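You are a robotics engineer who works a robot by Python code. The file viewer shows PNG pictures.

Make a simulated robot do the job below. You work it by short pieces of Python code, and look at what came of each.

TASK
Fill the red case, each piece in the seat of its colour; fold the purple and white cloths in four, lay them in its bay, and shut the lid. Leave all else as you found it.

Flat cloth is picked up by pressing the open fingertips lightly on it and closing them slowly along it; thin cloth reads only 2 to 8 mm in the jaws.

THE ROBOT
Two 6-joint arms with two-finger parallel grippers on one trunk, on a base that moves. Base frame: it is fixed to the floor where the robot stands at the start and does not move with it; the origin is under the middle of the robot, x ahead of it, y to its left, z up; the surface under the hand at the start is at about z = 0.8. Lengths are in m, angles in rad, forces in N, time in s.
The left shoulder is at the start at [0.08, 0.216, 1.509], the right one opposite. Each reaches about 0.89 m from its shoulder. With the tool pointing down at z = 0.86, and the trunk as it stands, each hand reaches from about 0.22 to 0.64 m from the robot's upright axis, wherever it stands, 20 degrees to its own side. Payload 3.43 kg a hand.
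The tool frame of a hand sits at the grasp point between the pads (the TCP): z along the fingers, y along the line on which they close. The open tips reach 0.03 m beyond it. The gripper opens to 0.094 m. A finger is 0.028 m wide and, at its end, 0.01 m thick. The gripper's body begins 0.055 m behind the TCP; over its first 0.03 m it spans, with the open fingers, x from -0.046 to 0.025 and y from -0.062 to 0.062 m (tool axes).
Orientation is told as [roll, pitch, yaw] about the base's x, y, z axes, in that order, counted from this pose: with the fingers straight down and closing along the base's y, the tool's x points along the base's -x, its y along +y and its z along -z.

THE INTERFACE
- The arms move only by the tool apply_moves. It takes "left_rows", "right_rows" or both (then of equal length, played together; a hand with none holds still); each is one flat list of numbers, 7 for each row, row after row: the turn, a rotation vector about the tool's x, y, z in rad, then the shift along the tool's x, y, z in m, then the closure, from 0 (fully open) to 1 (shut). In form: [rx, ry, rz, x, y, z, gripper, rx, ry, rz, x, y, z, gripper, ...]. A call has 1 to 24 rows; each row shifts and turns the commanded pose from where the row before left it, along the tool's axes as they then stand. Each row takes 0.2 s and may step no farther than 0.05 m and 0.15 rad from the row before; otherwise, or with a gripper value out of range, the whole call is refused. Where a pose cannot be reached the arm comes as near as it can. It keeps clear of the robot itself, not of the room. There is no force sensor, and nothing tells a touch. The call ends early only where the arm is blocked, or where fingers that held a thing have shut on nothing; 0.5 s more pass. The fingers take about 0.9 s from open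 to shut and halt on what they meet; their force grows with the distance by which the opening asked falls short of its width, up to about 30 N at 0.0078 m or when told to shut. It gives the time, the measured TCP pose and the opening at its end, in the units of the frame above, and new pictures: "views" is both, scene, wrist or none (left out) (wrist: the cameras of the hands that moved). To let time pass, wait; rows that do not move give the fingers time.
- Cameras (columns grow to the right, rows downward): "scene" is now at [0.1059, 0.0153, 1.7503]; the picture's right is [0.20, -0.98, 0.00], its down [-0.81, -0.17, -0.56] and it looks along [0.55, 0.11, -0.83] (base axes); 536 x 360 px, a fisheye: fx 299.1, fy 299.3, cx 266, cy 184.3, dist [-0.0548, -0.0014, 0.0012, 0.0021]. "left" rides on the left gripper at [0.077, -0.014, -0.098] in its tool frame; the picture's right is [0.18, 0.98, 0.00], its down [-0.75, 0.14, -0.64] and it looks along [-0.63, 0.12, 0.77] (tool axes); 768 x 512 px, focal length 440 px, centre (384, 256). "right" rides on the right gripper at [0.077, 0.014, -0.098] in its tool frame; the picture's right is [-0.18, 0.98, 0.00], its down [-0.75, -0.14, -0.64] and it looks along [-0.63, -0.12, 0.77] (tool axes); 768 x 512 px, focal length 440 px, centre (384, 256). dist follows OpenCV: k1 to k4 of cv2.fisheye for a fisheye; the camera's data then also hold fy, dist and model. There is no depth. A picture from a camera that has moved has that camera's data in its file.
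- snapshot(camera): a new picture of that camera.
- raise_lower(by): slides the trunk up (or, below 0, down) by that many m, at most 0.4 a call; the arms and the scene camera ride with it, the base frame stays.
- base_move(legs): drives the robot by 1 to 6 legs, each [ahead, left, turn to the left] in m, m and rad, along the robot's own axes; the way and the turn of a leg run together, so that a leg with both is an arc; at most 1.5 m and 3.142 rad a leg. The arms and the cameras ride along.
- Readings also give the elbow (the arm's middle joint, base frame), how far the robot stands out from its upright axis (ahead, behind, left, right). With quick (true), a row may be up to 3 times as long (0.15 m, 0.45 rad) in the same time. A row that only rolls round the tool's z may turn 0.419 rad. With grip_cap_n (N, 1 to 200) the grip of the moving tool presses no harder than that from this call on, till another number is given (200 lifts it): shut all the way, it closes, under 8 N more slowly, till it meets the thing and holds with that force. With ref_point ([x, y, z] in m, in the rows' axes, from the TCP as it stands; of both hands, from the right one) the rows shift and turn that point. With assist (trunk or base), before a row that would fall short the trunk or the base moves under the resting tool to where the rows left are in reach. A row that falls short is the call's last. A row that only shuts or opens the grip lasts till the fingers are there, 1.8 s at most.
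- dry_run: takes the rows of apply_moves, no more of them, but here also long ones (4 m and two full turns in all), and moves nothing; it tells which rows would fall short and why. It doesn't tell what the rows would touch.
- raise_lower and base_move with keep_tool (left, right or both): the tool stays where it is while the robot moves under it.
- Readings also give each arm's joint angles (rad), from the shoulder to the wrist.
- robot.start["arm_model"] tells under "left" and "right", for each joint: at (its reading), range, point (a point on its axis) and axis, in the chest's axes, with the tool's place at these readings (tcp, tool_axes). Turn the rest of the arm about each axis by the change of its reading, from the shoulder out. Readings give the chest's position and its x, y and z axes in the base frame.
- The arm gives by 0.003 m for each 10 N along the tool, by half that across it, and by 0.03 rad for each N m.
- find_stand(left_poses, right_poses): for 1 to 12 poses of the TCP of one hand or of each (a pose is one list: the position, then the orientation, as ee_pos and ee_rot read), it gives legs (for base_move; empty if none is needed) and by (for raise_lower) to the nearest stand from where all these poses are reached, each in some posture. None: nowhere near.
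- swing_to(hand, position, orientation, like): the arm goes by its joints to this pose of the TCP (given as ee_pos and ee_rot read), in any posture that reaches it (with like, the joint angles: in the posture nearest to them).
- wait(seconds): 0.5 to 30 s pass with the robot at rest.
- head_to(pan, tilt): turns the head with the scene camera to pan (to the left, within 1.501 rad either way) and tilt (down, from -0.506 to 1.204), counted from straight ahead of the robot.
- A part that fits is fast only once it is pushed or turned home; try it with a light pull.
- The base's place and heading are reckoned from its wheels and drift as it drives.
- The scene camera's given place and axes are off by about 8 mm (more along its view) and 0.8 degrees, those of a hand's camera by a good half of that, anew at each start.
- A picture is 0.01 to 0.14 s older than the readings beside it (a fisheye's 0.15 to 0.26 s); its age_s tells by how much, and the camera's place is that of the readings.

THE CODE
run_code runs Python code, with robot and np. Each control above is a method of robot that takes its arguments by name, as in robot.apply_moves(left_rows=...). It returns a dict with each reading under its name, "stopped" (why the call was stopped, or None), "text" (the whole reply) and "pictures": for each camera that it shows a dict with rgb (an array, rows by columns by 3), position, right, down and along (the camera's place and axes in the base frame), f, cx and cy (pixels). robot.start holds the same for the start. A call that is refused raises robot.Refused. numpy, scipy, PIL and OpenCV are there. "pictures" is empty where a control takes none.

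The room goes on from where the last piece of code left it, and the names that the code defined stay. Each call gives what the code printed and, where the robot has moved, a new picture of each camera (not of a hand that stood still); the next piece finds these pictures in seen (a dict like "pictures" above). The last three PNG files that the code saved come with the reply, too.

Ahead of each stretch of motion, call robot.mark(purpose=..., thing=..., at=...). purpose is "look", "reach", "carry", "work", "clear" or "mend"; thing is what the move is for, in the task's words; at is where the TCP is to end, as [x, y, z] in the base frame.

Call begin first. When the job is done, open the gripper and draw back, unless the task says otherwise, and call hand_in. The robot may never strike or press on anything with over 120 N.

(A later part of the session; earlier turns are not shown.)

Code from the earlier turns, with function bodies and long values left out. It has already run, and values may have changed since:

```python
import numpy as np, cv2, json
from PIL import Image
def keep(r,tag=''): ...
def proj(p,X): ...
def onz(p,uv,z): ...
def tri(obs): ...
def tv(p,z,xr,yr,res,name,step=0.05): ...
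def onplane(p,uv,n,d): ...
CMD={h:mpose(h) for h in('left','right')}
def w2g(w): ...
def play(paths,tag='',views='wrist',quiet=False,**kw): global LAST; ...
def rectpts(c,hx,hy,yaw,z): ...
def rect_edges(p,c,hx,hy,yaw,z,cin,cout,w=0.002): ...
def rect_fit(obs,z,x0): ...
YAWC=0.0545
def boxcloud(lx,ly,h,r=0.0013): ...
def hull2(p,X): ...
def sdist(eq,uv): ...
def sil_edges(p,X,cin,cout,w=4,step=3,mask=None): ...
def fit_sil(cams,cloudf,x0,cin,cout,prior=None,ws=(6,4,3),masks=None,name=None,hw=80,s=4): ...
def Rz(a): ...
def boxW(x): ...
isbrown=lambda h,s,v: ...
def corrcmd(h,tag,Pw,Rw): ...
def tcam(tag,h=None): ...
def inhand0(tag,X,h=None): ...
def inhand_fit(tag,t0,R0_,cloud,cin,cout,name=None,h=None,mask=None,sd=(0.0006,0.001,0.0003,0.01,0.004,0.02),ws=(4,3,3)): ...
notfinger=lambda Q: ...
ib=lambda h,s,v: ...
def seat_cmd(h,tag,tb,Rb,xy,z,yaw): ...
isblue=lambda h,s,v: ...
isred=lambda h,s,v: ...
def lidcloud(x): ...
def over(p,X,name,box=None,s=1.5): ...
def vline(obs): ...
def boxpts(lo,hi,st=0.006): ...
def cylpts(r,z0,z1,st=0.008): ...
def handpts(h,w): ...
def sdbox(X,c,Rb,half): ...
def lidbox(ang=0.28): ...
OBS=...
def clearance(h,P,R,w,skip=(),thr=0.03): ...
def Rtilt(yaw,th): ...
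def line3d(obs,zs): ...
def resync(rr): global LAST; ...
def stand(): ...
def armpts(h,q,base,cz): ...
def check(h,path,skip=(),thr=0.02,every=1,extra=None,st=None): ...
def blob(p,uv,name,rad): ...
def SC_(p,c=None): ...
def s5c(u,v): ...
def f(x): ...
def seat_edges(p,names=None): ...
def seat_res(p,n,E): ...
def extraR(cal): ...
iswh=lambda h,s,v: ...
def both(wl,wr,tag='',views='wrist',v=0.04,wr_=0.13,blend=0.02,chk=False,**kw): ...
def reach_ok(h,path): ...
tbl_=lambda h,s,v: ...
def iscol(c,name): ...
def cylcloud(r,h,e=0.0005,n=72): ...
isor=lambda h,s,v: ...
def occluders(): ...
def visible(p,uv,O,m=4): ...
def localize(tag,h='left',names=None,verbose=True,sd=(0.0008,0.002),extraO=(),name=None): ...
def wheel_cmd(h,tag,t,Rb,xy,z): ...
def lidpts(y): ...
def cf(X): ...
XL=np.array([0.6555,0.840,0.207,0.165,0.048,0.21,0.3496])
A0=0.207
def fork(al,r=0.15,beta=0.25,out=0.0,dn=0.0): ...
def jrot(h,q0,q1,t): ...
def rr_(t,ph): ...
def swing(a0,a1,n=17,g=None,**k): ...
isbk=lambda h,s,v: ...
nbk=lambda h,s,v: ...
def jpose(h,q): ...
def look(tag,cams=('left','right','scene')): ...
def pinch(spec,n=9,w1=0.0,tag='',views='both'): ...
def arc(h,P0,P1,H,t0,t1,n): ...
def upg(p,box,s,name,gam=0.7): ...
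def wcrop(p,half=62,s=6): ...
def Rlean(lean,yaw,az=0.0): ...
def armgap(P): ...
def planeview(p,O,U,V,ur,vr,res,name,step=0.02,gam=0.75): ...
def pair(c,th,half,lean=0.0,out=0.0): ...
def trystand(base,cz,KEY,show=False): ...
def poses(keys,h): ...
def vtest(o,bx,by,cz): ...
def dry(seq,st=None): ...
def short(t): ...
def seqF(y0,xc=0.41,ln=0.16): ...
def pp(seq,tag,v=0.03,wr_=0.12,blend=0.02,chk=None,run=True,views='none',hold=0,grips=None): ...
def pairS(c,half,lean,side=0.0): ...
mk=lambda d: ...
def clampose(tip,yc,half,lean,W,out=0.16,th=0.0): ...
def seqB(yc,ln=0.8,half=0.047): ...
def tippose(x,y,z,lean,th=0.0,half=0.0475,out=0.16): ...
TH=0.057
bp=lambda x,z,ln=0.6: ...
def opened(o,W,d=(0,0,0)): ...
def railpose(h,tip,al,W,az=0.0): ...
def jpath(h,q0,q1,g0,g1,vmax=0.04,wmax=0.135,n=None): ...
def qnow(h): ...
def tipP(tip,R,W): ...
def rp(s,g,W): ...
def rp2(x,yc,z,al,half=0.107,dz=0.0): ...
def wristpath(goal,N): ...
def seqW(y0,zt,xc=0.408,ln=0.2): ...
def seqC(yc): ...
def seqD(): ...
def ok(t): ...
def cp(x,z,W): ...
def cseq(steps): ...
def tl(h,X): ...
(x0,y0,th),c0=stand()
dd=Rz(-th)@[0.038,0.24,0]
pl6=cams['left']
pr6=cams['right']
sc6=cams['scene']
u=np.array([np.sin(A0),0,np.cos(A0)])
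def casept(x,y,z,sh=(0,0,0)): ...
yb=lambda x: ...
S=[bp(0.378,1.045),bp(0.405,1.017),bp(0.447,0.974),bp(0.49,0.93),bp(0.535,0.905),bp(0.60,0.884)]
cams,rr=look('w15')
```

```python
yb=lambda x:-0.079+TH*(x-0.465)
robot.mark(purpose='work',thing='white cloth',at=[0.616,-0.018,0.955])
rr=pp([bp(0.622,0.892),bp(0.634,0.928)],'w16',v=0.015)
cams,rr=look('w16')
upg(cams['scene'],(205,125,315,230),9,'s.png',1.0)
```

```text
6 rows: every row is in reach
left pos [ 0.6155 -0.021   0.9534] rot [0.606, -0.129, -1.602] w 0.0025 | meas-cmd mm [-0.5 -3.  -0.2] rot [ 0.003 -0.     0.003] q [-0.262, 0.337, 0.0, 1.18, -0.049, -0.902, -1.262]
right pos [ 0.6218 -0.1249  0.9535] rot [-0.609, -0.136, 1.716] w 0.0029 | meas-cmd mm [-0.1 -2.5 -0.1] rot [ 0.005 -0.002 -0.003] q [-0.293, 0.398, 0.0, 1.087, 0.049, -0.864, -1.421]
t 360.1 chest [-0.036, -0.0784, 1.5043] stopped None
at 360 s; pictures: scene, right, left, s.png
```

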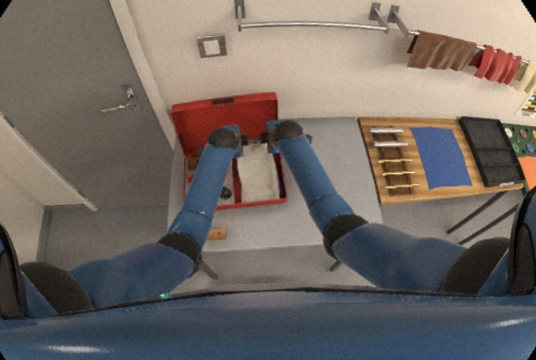

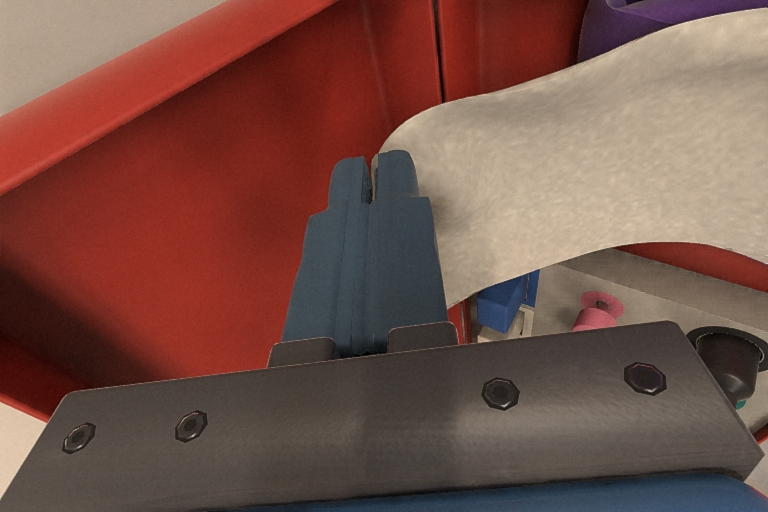

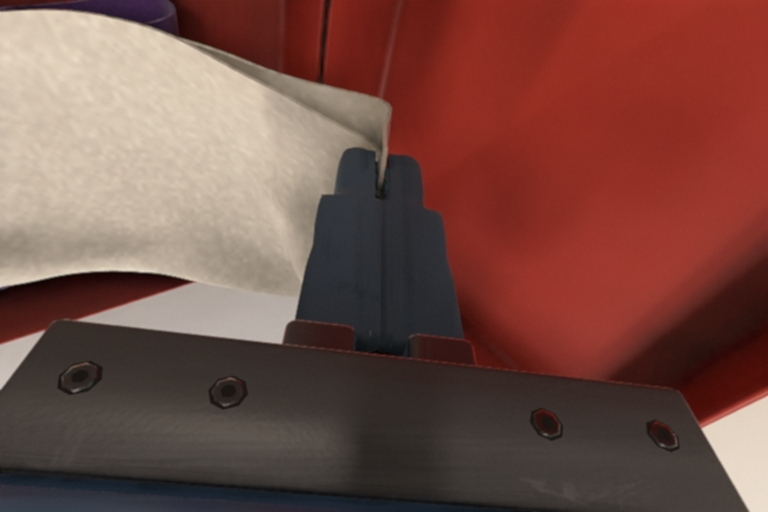

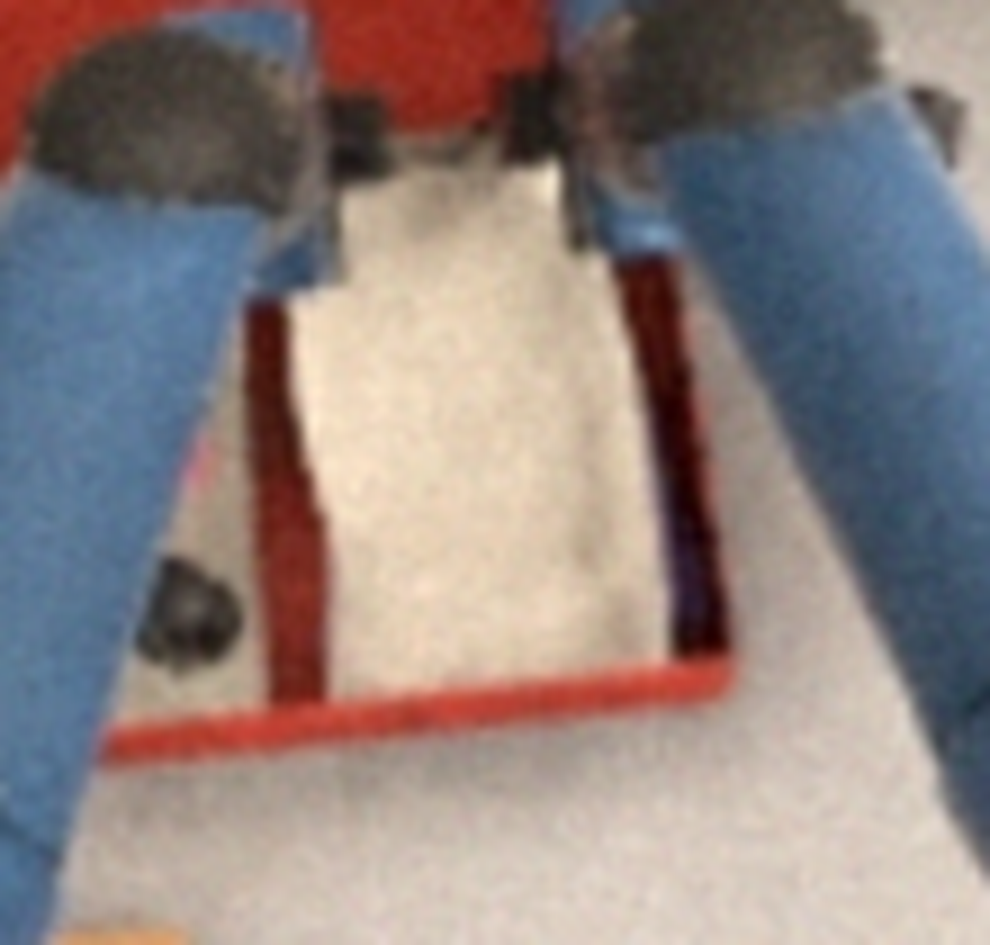

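```python
robot.mark(purpose='work',thing='white cloth',at=[0.62,-0.018,0.975])
rr=pp([bp(0.638,0.947)],'w17',v=0.012)
cams,rr=look('w17')
upg(cams['scene'],(205,125,315,230),9,'s.png',1.0)
tv(cams['scene'],0.82,(0.42,0.70),(-0.22,0.06),0.0004,'a.png',0.02)
```

```text
4 rows: every row is in reach
left pos [ 0.6196 -0.0205  0.9729] rot [0.606, -0.129, -1.602] w 0.0025 | meas-cmd mm [-0.4 -2.7  0.3] rot [ 0.003 -0.     0.003] q [-0.258, 0.34, 0.0, 1.236, -0.044, -0.962, -1.269]
right pos [ 0.626  -0.1252  0.9727] rot [-0.609, -0.136, 1.716] w 0.0029 | meas-cmd mm [ 0.1 -3.   0.1] rot [ 0.005 -0.002 -0.003] q [-0.29, 0.4, 0.0, 1.145, 0.049, -0.923, -1.421]
t 361.4 chest [-0.0362, -0.0784, 1.5043] stopped None
at 362 s; pictures: scene, right, left, s.png, a.png
```

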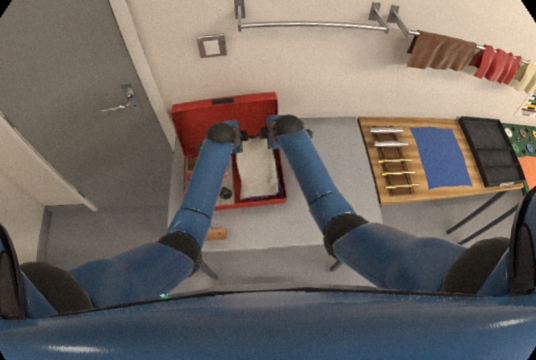

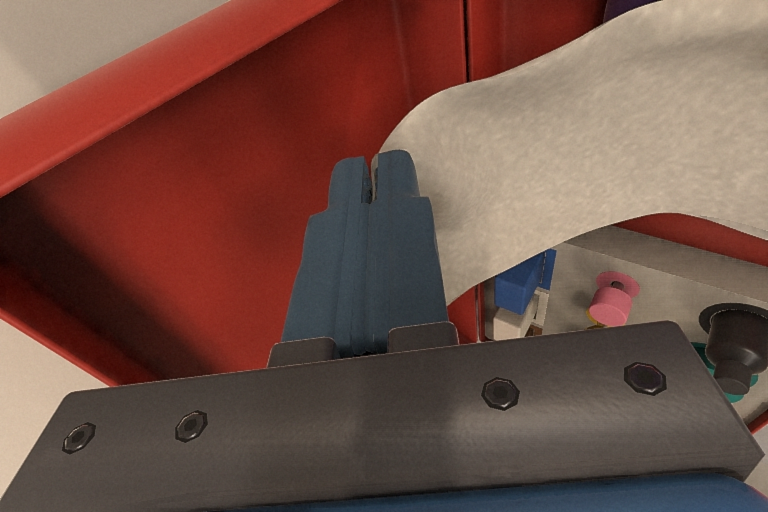

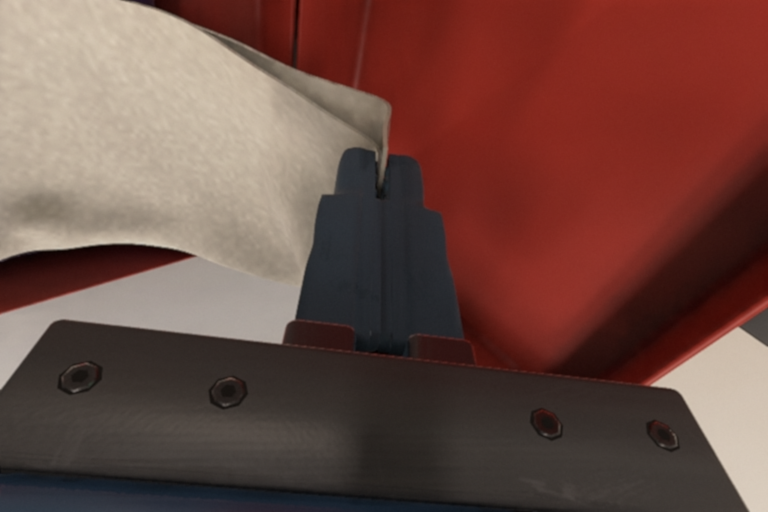

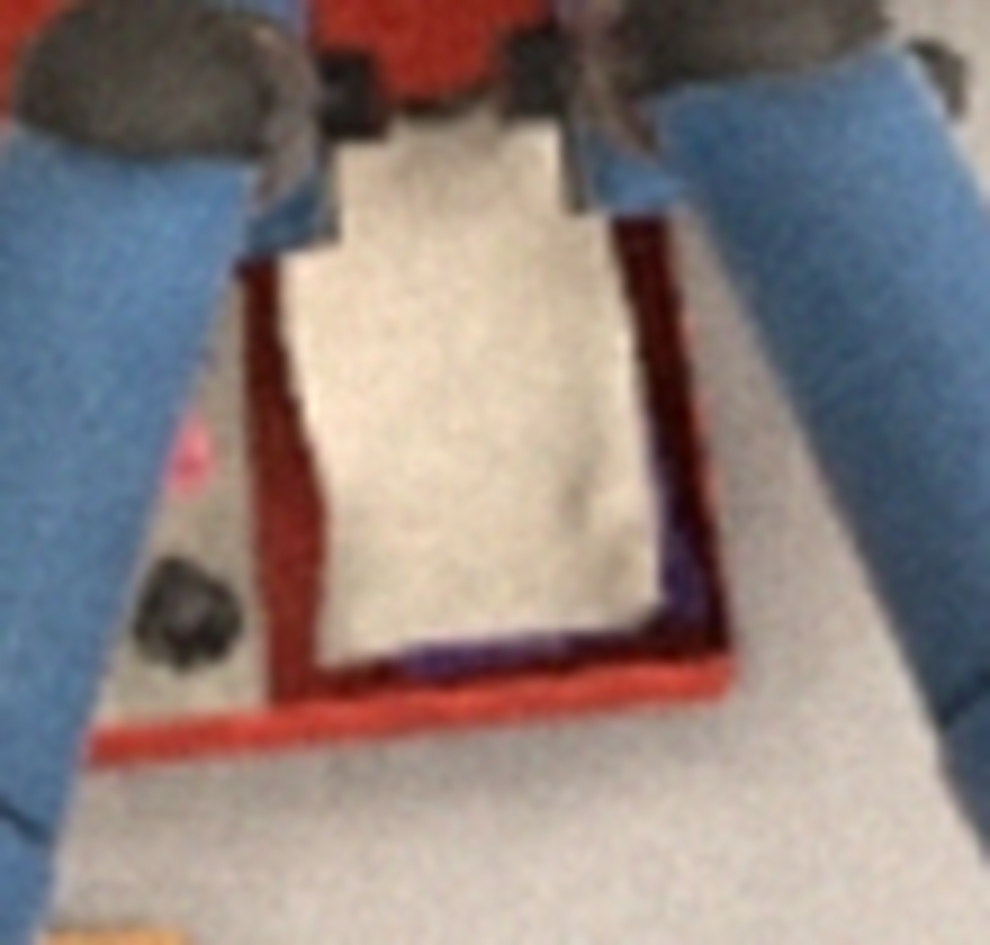

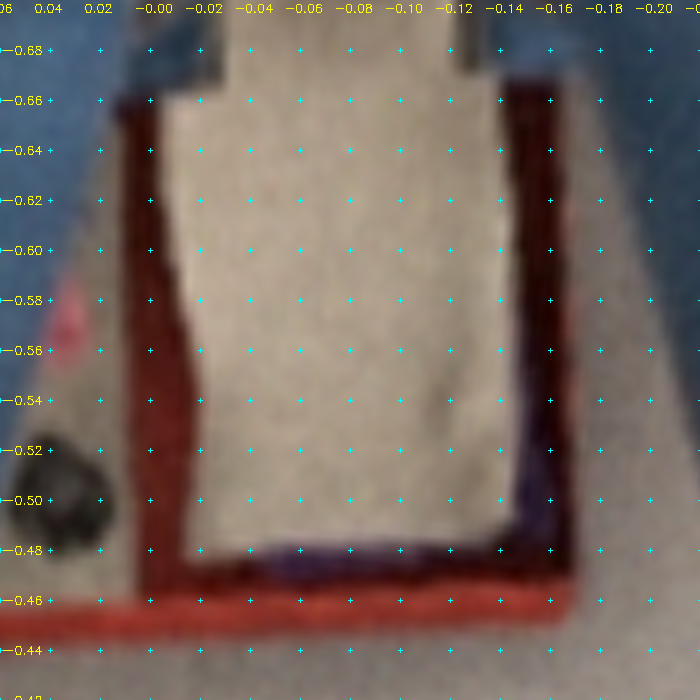

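```python
robot.mark(purpose='work',thing='white cloth',at=[0.52,-0.025,0.91])
rr=pp([bp(0.632,0.922),bp(0.595,0.911),bp(0.562,0.90),bp(0.538,0.884,0.62)],'w18',v=0.018)
cams,rr=look('w18')
upg(cams['scene'],(205,125,315,230),9,'s.png',1.0)
```

```text
9 rows: every row is in reach
left pos [ 0.5187 -0.0263  0.9094] rot [0.621, -0.127, -1.606] w 0.0025 | meas-cmd mm [-0.8 -2.8  0.1] rot [0.003 0.005 0.001] q [-0.349, 0.08, 0.0, 1.382, -0.126, -0.84, -1.141]
right pos [ 0.5245 -0.1298  0.9092] rot [-0.625, -0.133, 1.716] w 0.0029 | meas-cmd mm [-0.9 -1.9 -0.1] rot [ 0.003  0.002 -0.005] q [-0.351, 0.12, 0.0, 1.33, -0.002, -0.813, -1.344]
t 363.8 chest [-0.0363, -0.0783, 1.5043] stopped None
at 364 s; pictures: scene, right, left, s.png
```

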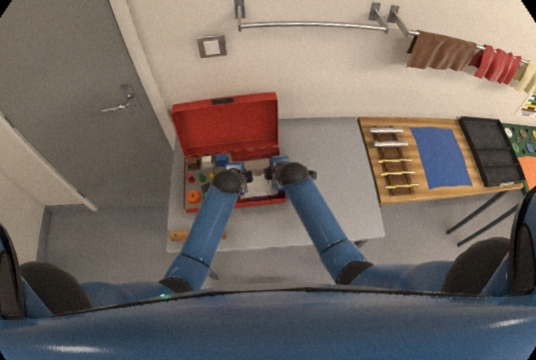

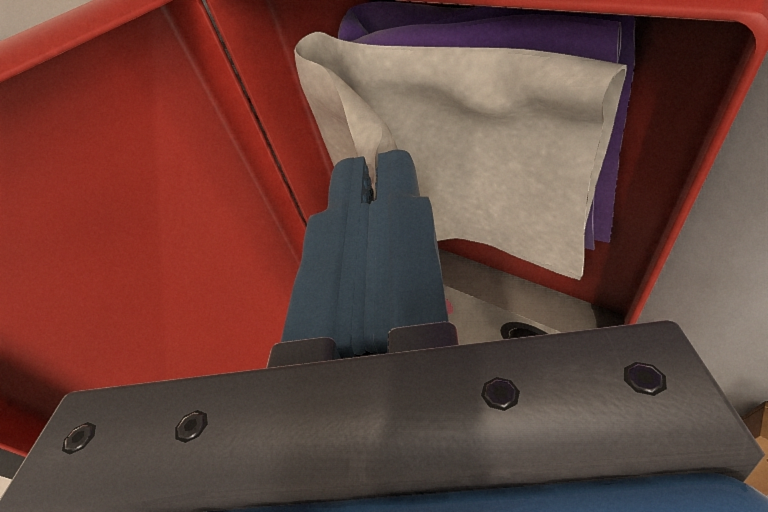

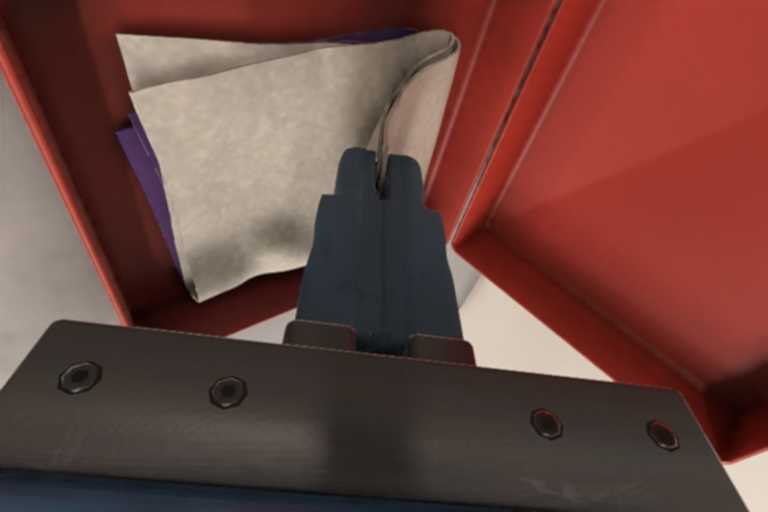

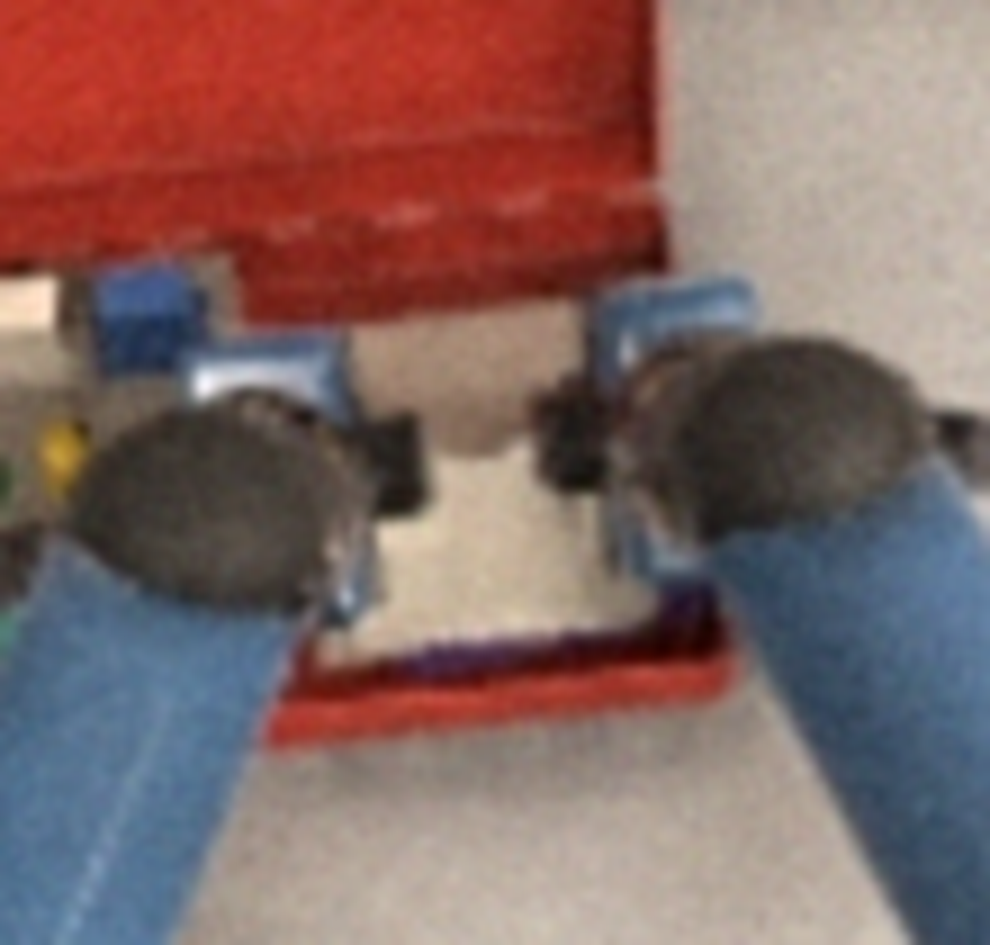

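```python
pl7=cams['left'];pr7=cams['right']
print('bottom left',tri([(pl7,(116,33)),(pr7,(581,279))]))
print('fold right',tri([(pl7,(198,302)),(pr7,(625,65))]))
for z in [0.812,0.818,0.824]: print('2nd left',z,np.round(onz(pl7,(128,93),z),4), np.round(proj(pr7,onz(pl7,(128,93),z)[None]),1))
print('purple left corners',np.round(onz(pl7,(116,132),0.807),3),np.round(onz(pl7,(128,114),0.812),3))
print('loop L',np.round(onplane(pl7,(460,45),[0,1,0],-0.008),3),'loop R',np.round(onplane(pr7,(296,50),[0,1,0],-0.135),3))
upg(pl7,(90,10,480,320),2.6,'a.png',0.8);upg(pr7,(280,0,660,300),2.6,'b.png',0.8)
```

```text
bottom left (array([ 0.4798, -0.0128,  0.8054]), array([0.0006, 0.0006]))
fold right (array([ 0.4881, -0.1455,  0.8235]), array([0.0017, 0.0017]))
2nd left 0.812 [ 0.4793 -0.0301  0.812 ] [[583.3 269.1]]
2nd left 0.818 [ 0.4784 -0.0266  0.818 ] [[579.7 282.1]]
2nd left 0.824 [ 0.4775 -0.0231  0.824 ] [[576.1 295.1]]
purple left corners [ 0.473 -0.048  0.807] [ 0.478 -0.038  0.812]
loop L [ 0.608 -0.008  0.835] loop R [ 0.619 -0.135  0.834]
at 364 s; pictures: a.png, b.png
```

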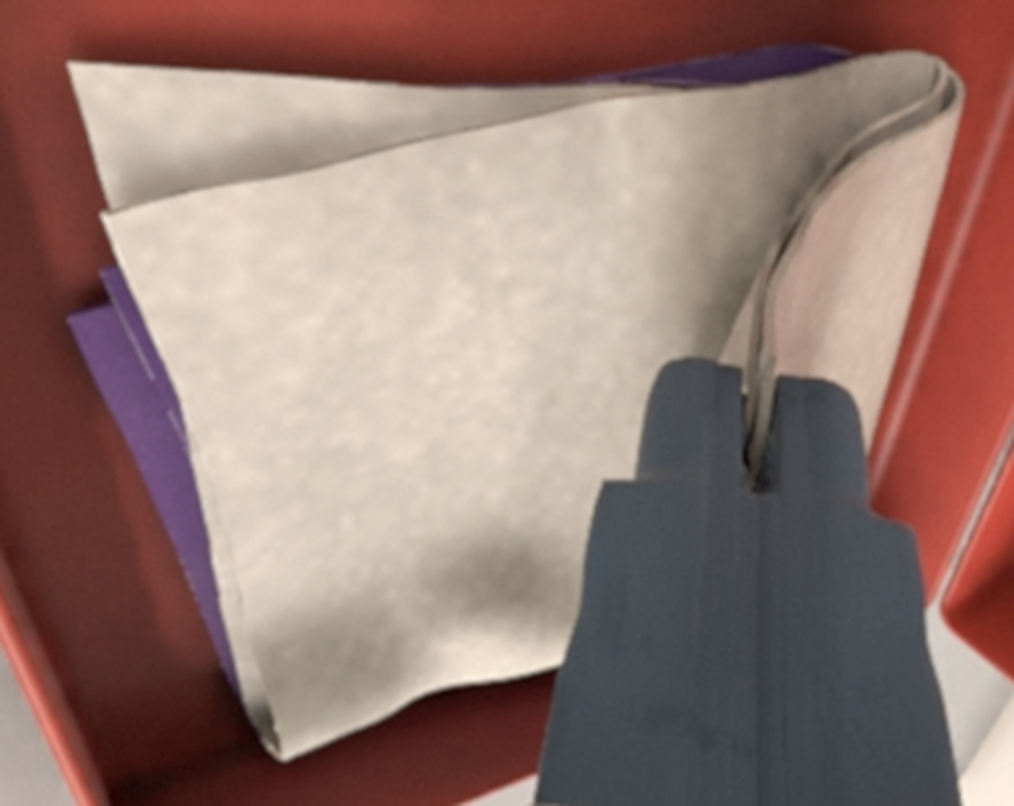

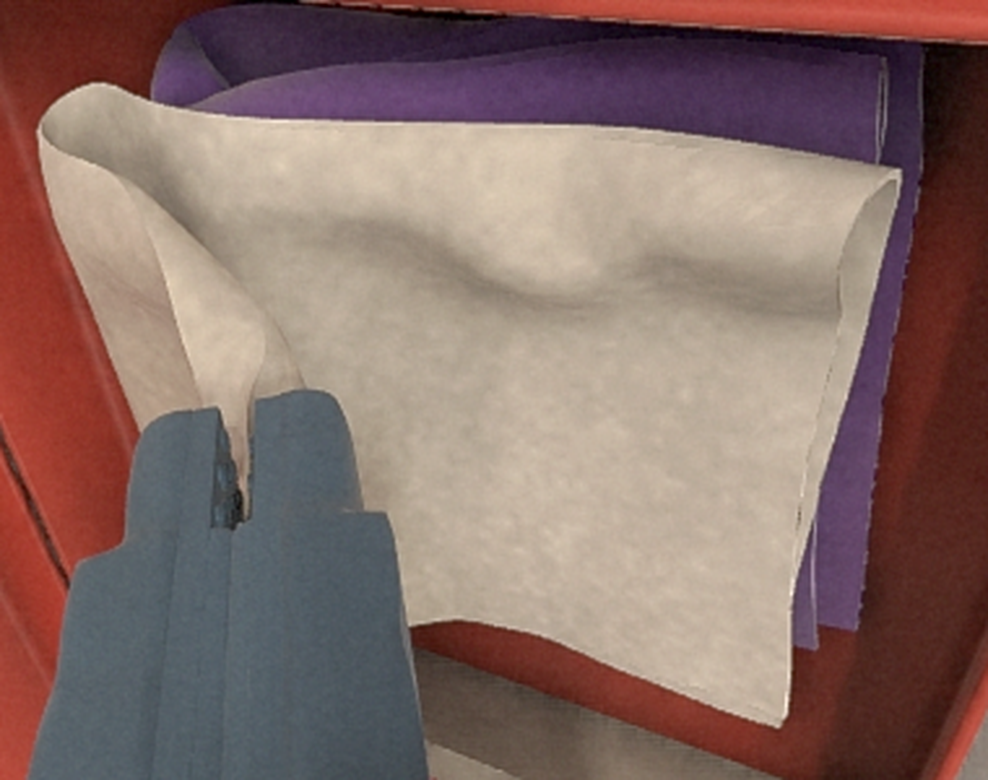

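```python
oE=tippose(0.501,-0.084,0.834,0.67,0.06)
S=[tippose(0.516,-0.081,0.861,0.65,0.06),oE]
P=pp(S,'x',v=0.014,chk=2,run=False)
robot.mark(purpose='work',thing='white cloth',at=[0.48,-0.032,0.858])
rr=play(P,'w19','none')
cams,rr=look('w19')
pl8=cams['left'];pr8=cams['right']
upg(pl8,(200,0,660,330),2.4,'a.png',0.8);upg(pr8,(100,0,560,330),2.4,'b.png',0.8)
```

```text
left
0 [ 0.515 -0.025  0.905]  [-0.39  0.1   1.34 -0.13 -0.81 -1.14] {}
2 [ 0.5   -0.029  0.888]  [-0.42  0.07  1.32 -0.18 -0.74 -1.07] {'finger/case': 17}
4 [ 0.487 -0.032  0.869]  [-0.44  0.05  1.27 -0.23 -0.66 -1.01] {'finger/case': -2}
6 [ 0.481 -0.033  0.858]  [-0.46  0.05  1.23 -0.26 -0.62 -0.97] {'finger/case': -13}
right
0 [ 0.521 -0.129  0.905]  [-0.31  0.08  1.36 -0.01 -0.8  -1.34] {}
2 [ 0.506 -0.133  0.888]  [-0.32  0.05  1.34 -0.02 -0.72 -1.34] {'finger/case': 17}
4 [ 0.494 -0.136  0.869]  [-0.32  0.02  1.3  -0.03 -0.64 -1.32] {'finger/case': -2}
6 [ 0.487 -0.137  0.858]  [-0.33  0.01  1.27 -0.04 -0.6  -1.31] {'finger/case': -13}
[31, 31, 31, 31, 31, 31, 31]
7 rows: every row is in reach
left pos [ 0.4807 -0.0346  0.8592] rot [0.674, -0.126, -1.613] w 0.0025 | meas-cmd mm [-0.4 -1.8  0.7] rot [-0.001  0.002 -0.003] q [-0.421, 0.019, 0.0, 1.269, -0.26, -0.634, -0.97]
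right pos [ 0.4864 -0.1392  0.8586] rot [-0.679, -0.131, 1.731] w 0.0029 | meas-cmd mm [-0.9 -2.   0.1] rot [ 0.006 -0.002 -0.   ] q [-0.363, 0.035, 0.0, 1.244, -0.024, -0.592, -1.328]
t 366.1 chest [-0.0363, -0.0784, 1.5043] stopped None
at 366 s; pictures: scene, right, left, a.png, b.png
```

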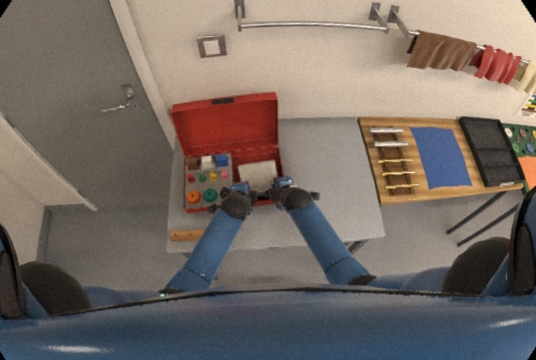

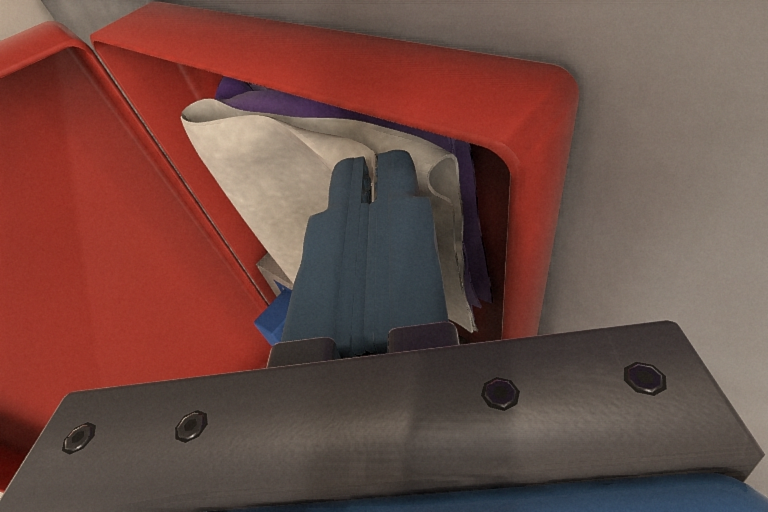

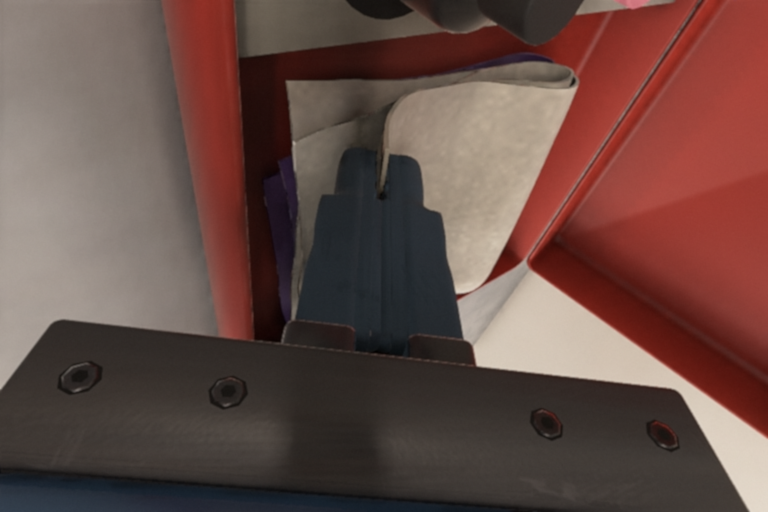

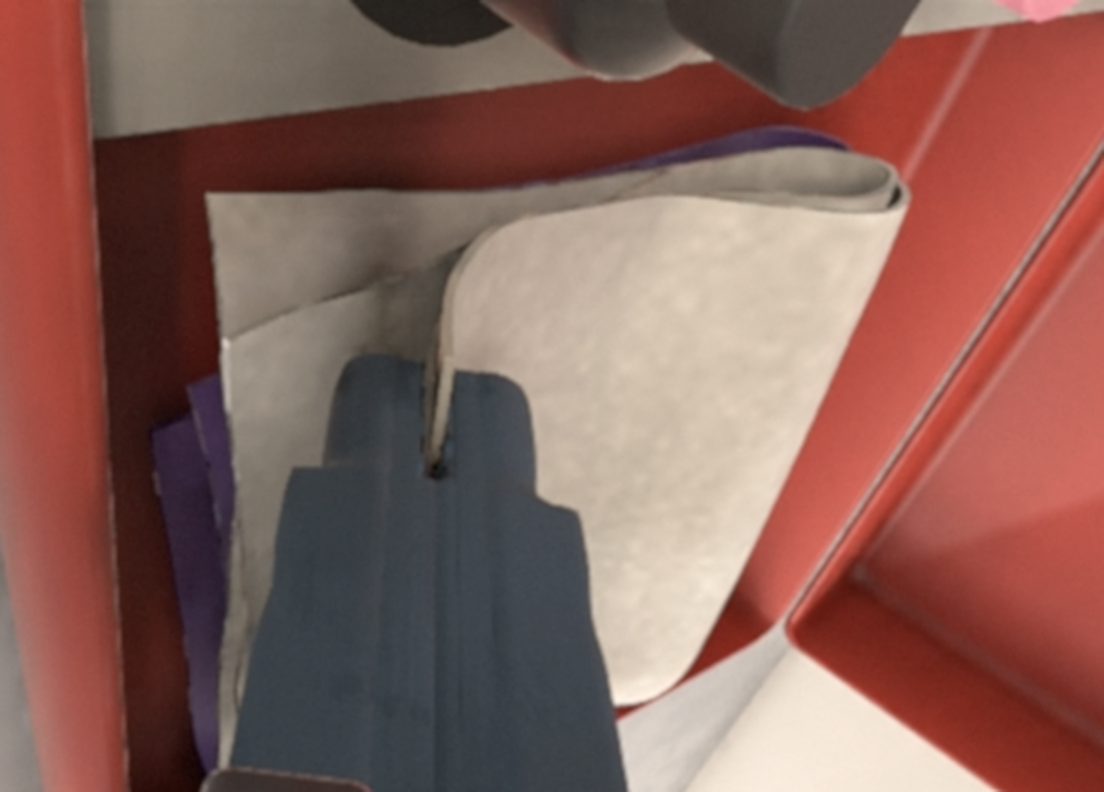

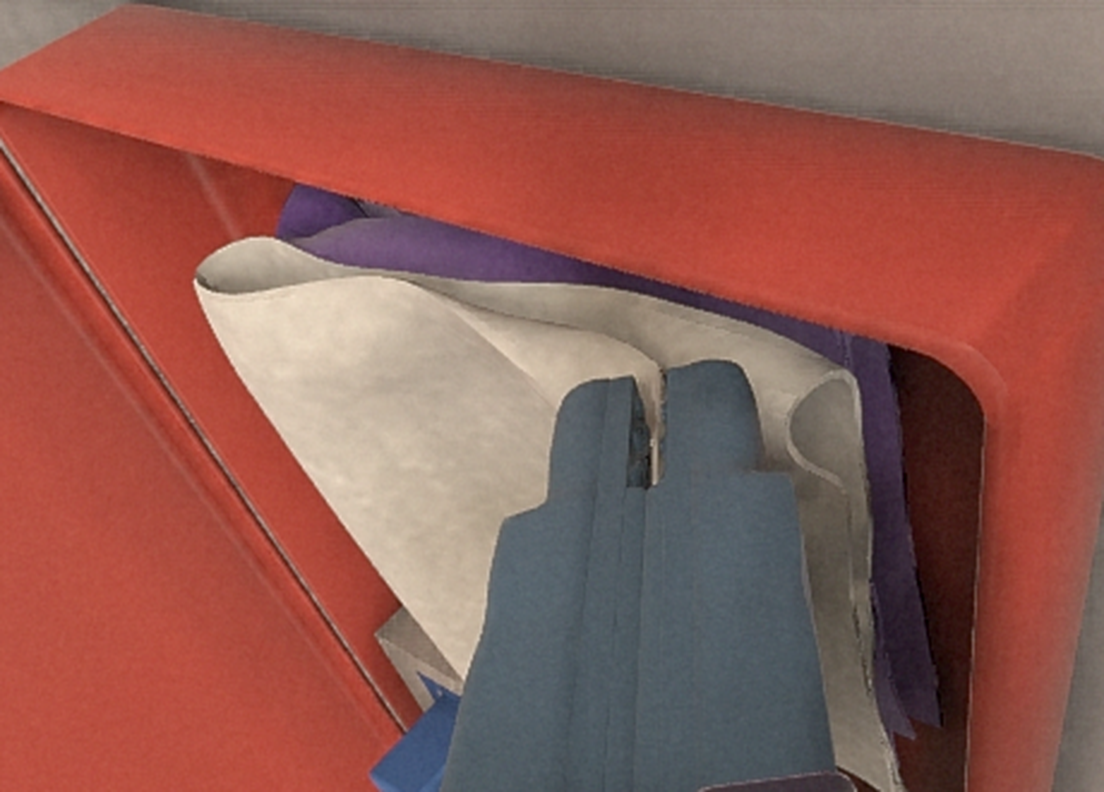

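```python
def ypl(p,uv,y0): return onplane(p,uv,[-np.sin(0.06),np.cos(0.06),0],y0*np.cos(0.06)-0.48*np.sin(0.06))
top=[ypl(pl8,u,-0.0125) for u in [(578,80),(570,88),(520,85),(470,82),(420,90),(398,101),(388,125),(387,150)]]
print(np.round(top,4),'top len',np.linalg.norm(np.diff(top,axis=0),axis=1).sum())
bot=[ypl(pl8,u,-0.0125) for u in [(578,80),(565,68),(530,62),(480,70),(420,78),(350,80),(286,80)]]
print(np.round(bot,4),'bottom len',np.linalg.norm(np.diff(bot,axis=0),axis=1).sum())
print(tri([(pl7,(116,33)),(pl8,(286,80))]),tri([(pl7,(128,93)),(pl8,(293,142))]))
print('right fold',ypl(pr8,(181,116),-0.1455),'laid',tri([(pr7,(625,65)),(pr8,(456,156))]))
```

```text
[[ 0.5849 -0.0062  0.841 ]
 [ 0.5759 -0.0067  0.8438]
 [ 0.5568 -0.0079  0.8352]
 [ 0.539  -0.009   0.8272]
 [ 0.5178 -0.0102  0.8252]
 [ 0.5066 -0.0109  0.8279]
 [ 0.4958 -0.0115  0.837 ]
 [ 0.4885 -0.012   0.8463]] top len 0.10887638203581793
[[ 0.5849 -0.0062  0.841 ]
 [ 0.5876 -0.006   0.8325]
 [ 0.5755 -0.0068  0.824 ]
 [ 0.5492 -0.0083  0.822 ]
 [ 0.5228 -0.0099  0.8192]
 [ 0.499  -0.0114  0.8126]
 [ 0.4801 -0.0125  0.8064]] bottom len 0.12125021888187511
(array([ 0.4803, -0.0125,  0.8062]), array([0.0001, 0.0001])) (array([ 0.4788, -0.0281,  0.8154]), array([0., 0.]))
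right fold [ 0.6038 -0.1381  0.8426] laid (array([ 0.4871, -0.1403,  0.8148]), array([0.0007, 0.0007]))
at 366 s; pictures: none, as the robot has not moved
```

```python
ax=Rz(0.06)@np.array([-np.sin(0.67),0,np.cos(0.67)])
robot.mark(purpose='clear',thing='white cloth',at=[0.455,-0.035,0.91])
O=[opened(oE,0.012),opened(oE,0.02),opened(oE,0.02,0.006*ax+[-0.002,0,0]),opened(oE,0.02,0.016*ax+[-0.004,0,0]),opened(oE,0.02,0.03*ax+[-0.004,0,0.002]),opened(oE,0.02,0.045*ax+[0,0,0.008]),opened(oE,0.02,0.052*ax+[0.002,0,0.012])]
print(short(dry(O)))
rr=play({h:[o[h] for o in O] for h in ['left','right']},'w20','none')
cams,rr=look('w20')
pl9=cams['left'];pr9=cams['right']
upg(cams['scene'],(205,125,315,230),9,'s.png',1.0)
```

```text
every row is in reach
left pos [ 0.4564 -0.0365  0.9167] rot [0.674, -0.126, -1.613] w 0.0194 | meas-cmd mm [-0.7 -2.1  0.5] rot [-0.001  0.002 -0.003] q [-0.459, -0.091, 0.0, 1.574, -0.239, -0.834, -0.988]
right pos [ 0.4622 -0.1409  0.9163] rot [-0.679, -0.131, 1.731] w 0.0198 | meas-cmd mm [-1.2 -2.1  0.1] rot [ 0.006 -0.002 -0.   ] q [-0.384, -0.082, 0.0, 1.562, -0.038, -0.792, -1.306]
t 368.3 chest [-0.0365, -0.0784, 1.5043] stopped None
at 368 s; pictures: scene, right, left, s.png
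```

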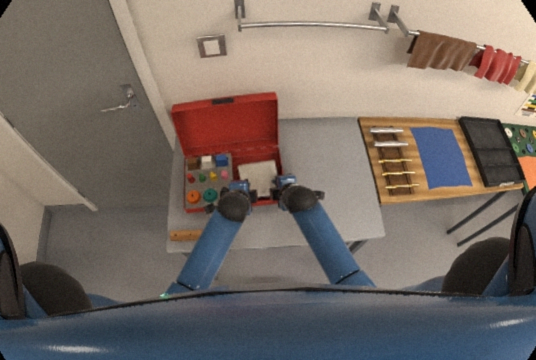

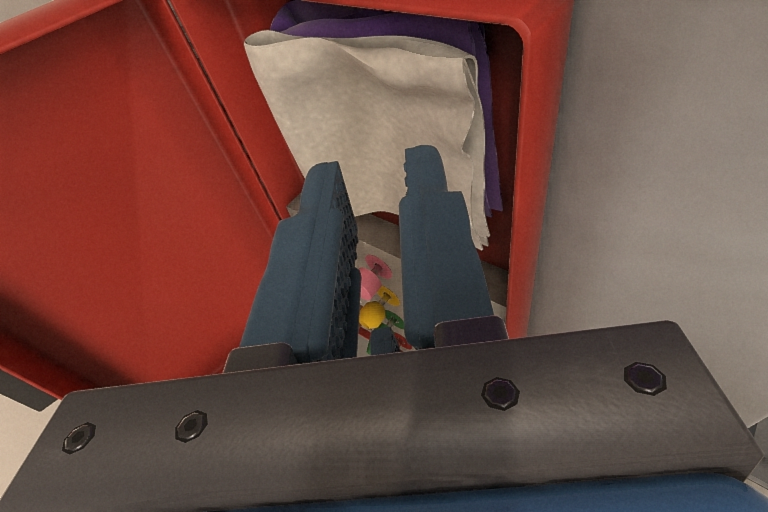

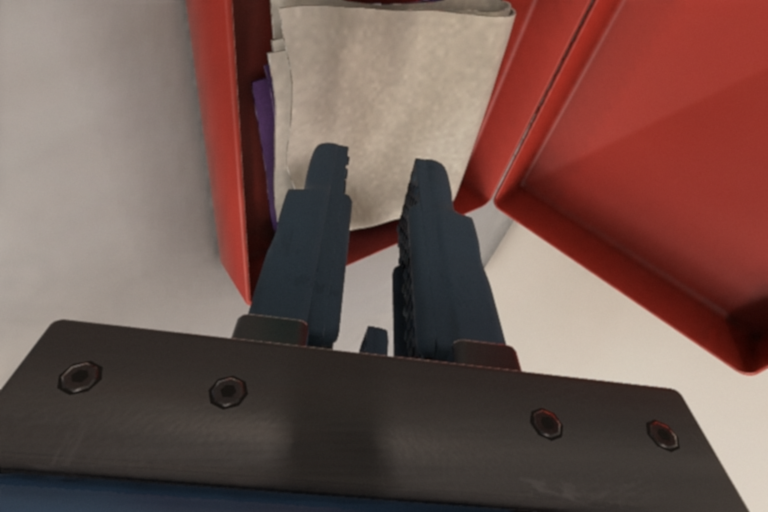

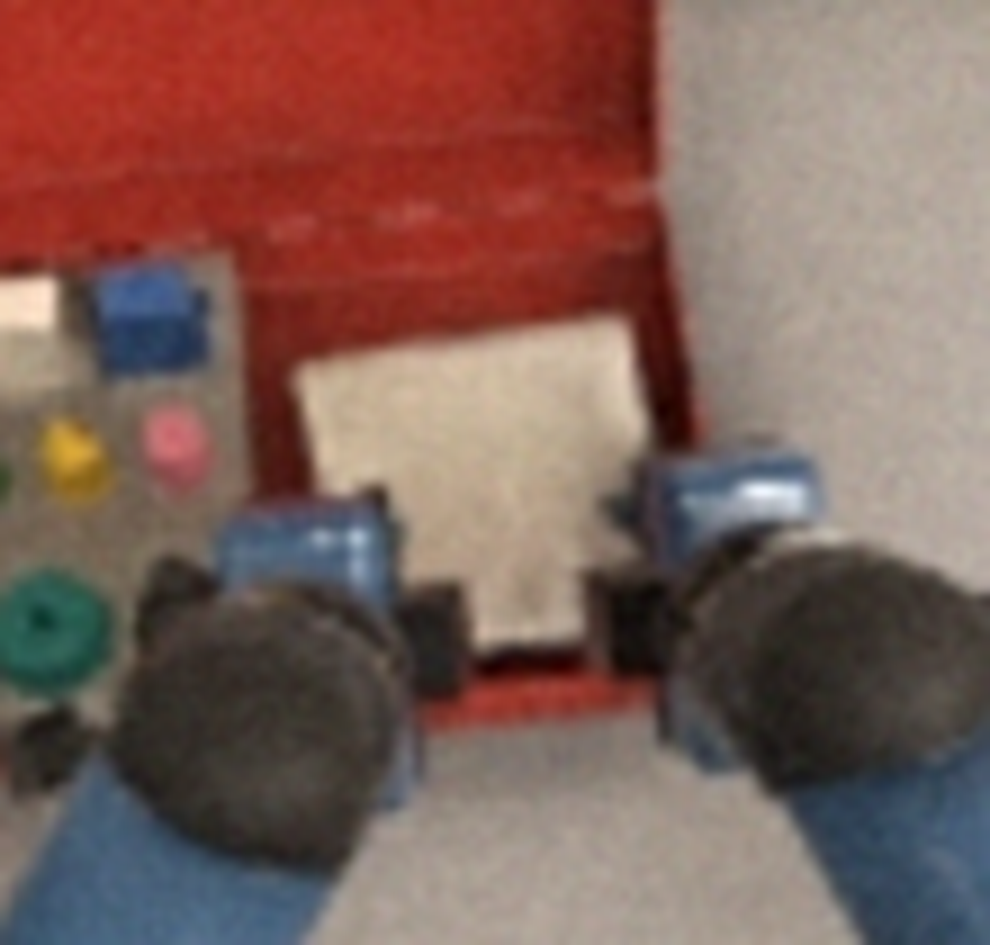

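```python
upg(pl9,(230,0,540,260),3.6,'a.png',0.8);upg(pr9,(220,0,530,270),3.6,'b.png',0.8)
print('fold L',tri([(pl8,(578,80)),(pl9,(515,11))]))
print('fold R',tri([(pr8,(181,116)),(pr9,(244,41))]))
print('top corner',[np.round(onz(pl9,(280,8),z),4) for z in (0.82,0.83)],tri([(pl9,(280,8)),(pr9,(480,249))]))
```

```text
fold L (array([ 0.5943, -0.0096,  0.8368]), array([0., 0.]))
fold R (array([ 0.5983, -0.1415,  0.8449]), array([0.0004, 0.0004]))
top corner [array([ 0.4772, -0.0126,  0.82  ]), array([ 0.4716, -0.0085,  0.83  ])] (array([ 0.4814, -0.0155,  0.8134]), array([0.0005, 0.0005]))
at 368 s; pictures: a.png, b.png
```

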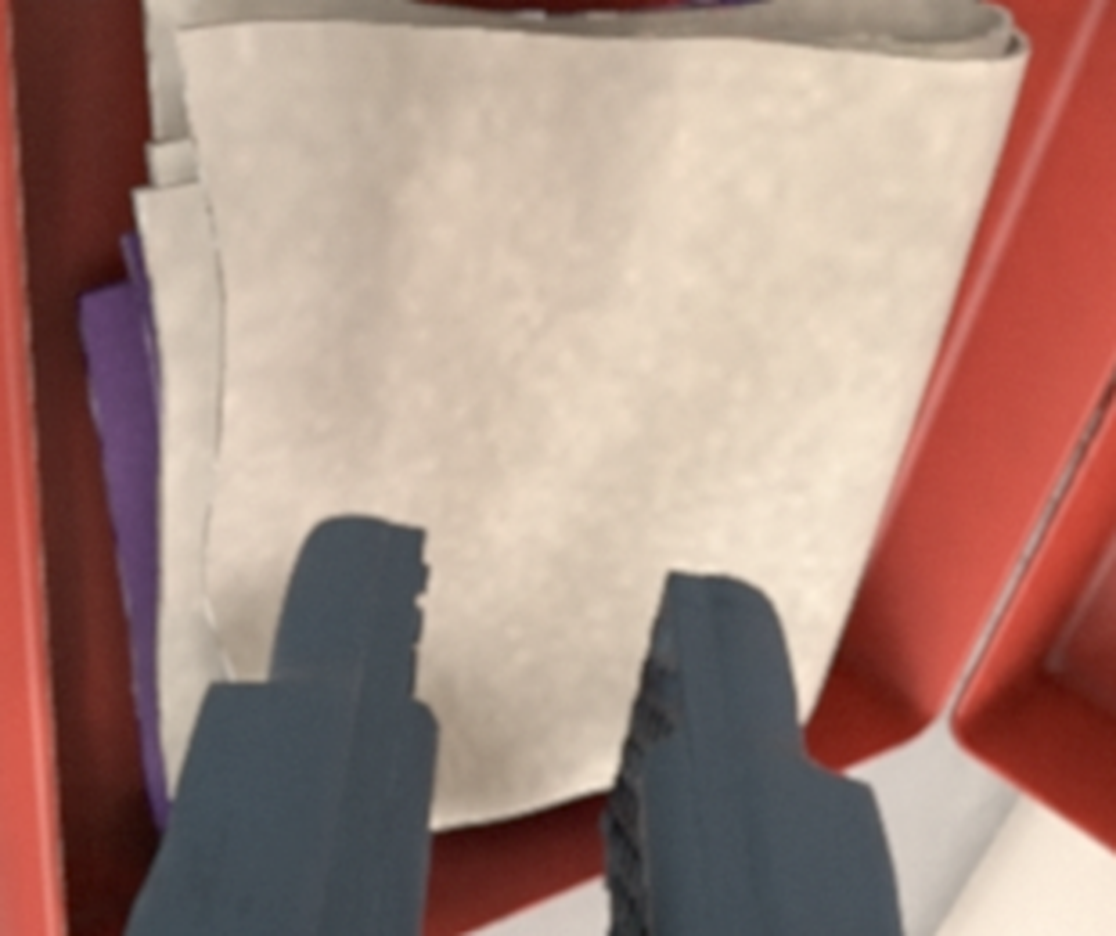

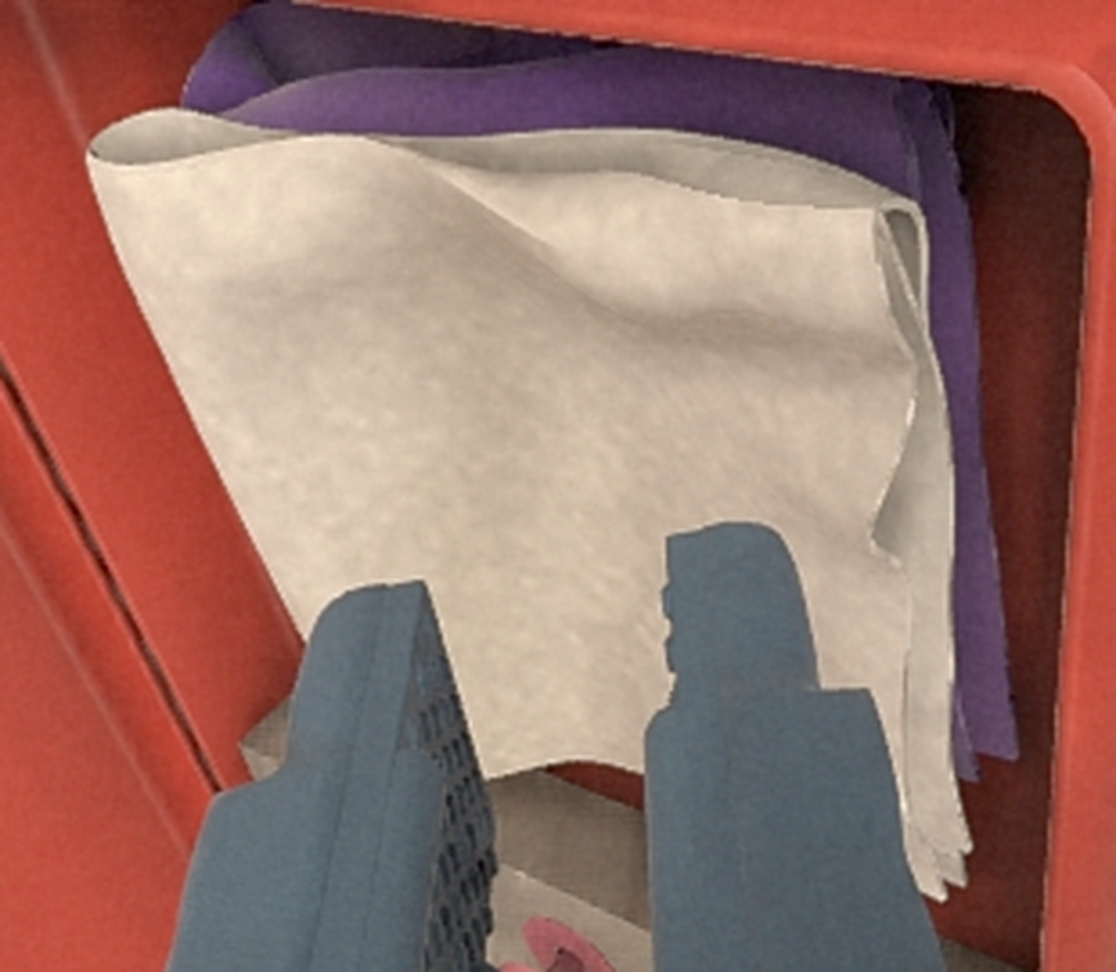

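```python
yp=-0.0725
S=[tippose(0.545,-0.078,0.89,0.55,0.06),tippose(0.588,yp,0.872,0.42,0.06),tippose(0.594,yp,0.845,0.38,0.06),tippose(0.594,yp,0.8195,0.38,0.06)]
P=pp(S,'x',v=0.02,chk=2,run=False,grips=[w2g(0.008),1.0,1.0,1.0],hold=1,blend=0.01)
print({k:[np.round(x,3).tolist() if hasattr(x,'shape') else x for x in v] for k,v in OBS.items()})
print(robot.start['left_ee_pos'],robot.start['left_ee_rot'],robot.start['left_joint angles'])
```

```text
left
0 [ 0.467 -0.033  0.916]  [-0.47 -0.04  1.52 -0.21 -0.84 -1.03] {}
2 [ 0.503 -0.029  0.916]  [-0.41  0.07  1.42 -0.12 -0.89 -1.13] {}
4 [ 0.538 -0.025  0.913]  [-0.35  0.2   1.27 -0.05 -0.93 -1.2 ] {}
6 [ 0.571 -0.021  0.9  ]  [-0.31  0.35  1.04  0.01 -0.94 -1.26] {}
8 [ 0.582 -0.021  0.868]  [-0.3   0.47  0.75  0.04 -0.81 -1.29] {'finger/case': -6}
10 [ 0.582 -0.021  0.848]  [-0.3   0.54  0.56  0.05 -0.69 -1.3 ] {'finger/case': -20, 'finger/table': 14}
11 [ 0.582 -0.021  0.848]  [-0.3   0.54  0.56  0.05 -0.69 -1.3 ] {'finger/case': -20, 'finger/table': 14}
right
0 [ 0.473 -0.138  0.916]  [-0.34 -0.07  1.55 -0.03 -0.82 -1.31] {}
2 [ 0.509 -0.134  0.916]  [-0.31  0.05  1.44  0.01 -0.89 -1.36] {}
4 [ 0.544 -0.13   0.913]  [-0.28  0.19  1.29  0.05 -0.93 -1.39] {}
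6 [ 0.577 -0.126  0.9  ]  [-0.26  0.35  1.04  0.08 -0.94 -1.42] {}
8 [ 0.588 -0.125  0.868]  [-0.25  0.48  0.74  0.11 -0.82 -1.45] {'finger/case': -6}
10 [ 0.588 -0.125  0.848]  [-0.25  0.55  0.55  0.12 -0.69 -1.47] {'finger/case': -20, 'finger/table': 14}
11 [ 0.588 -0.125  0.848]  [-0.25  0.55  0.55  0.12 -0.69 -1.47] {'finger/case': -20, 'finger/table': 14}
[31, 31, 31, 31, 31, 31, 31, 31, 31, 31, 31, 31]
12 rows: every row is in reach
{'lid': [[0.698, 0.02, 0.938], [[0.977, -0.054, 0.205], [0.053, 0.999, 0.011], [-0.206, 0.0, 0.979]], [0.024, 0.175, 0.105]], 'case': [[0.548, 0.012, 0.82], [[0.999, -0.054, 0.0], [0.054, 0.999, 0.0], [0.0, 0.0, 1.0]], [0.105, 0.175, 0.02]], 'wall': [[0.926, 0.0, 1.0], [[1.0, 0.0, 0.0], [0.0, 1.0, 0.0], [0.0, 0.0, 1.0]], [0.1, 2.0, 1.0]], 'frame': [[0.863, 0.3, 1.0], [[1.0, 0.0, 0.0], [0.0, 1.0, 0.0], [0.0, 0.0, 1.0]], [0.05, 0.032, 1.0]], 'door': [[0.87, 0.7, 1.0], [[1.0, 0.0, 0.0], [0.0, 1.0, 0.0], [0.0, 0.0, 1.0]], [0.05, 0.4, 1.0]], 'table': [[0.563, -0.13, 0.78], [[1.0, 0.0, 0.0], [0.0, 1.0, 0.0], [0.0, 0.0, 1.0]], [0.257, 0.39, 0.02]], 'rail': [[0.72, -0.27, 1.328], [[1.0, 0.0, 0.0], [0.0, 1.0, 0.0], [0.0, 0.0, 1.0]], [0.012, 0.22, 0.012]]}
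[0.469, 0.2757, 1.0458] [0.0, 0.0, 0.0] [0.154, 0.143, 0.0, 1.848, 0.0, -1.991, -0.154]
at 368 s; pictures: scene
```

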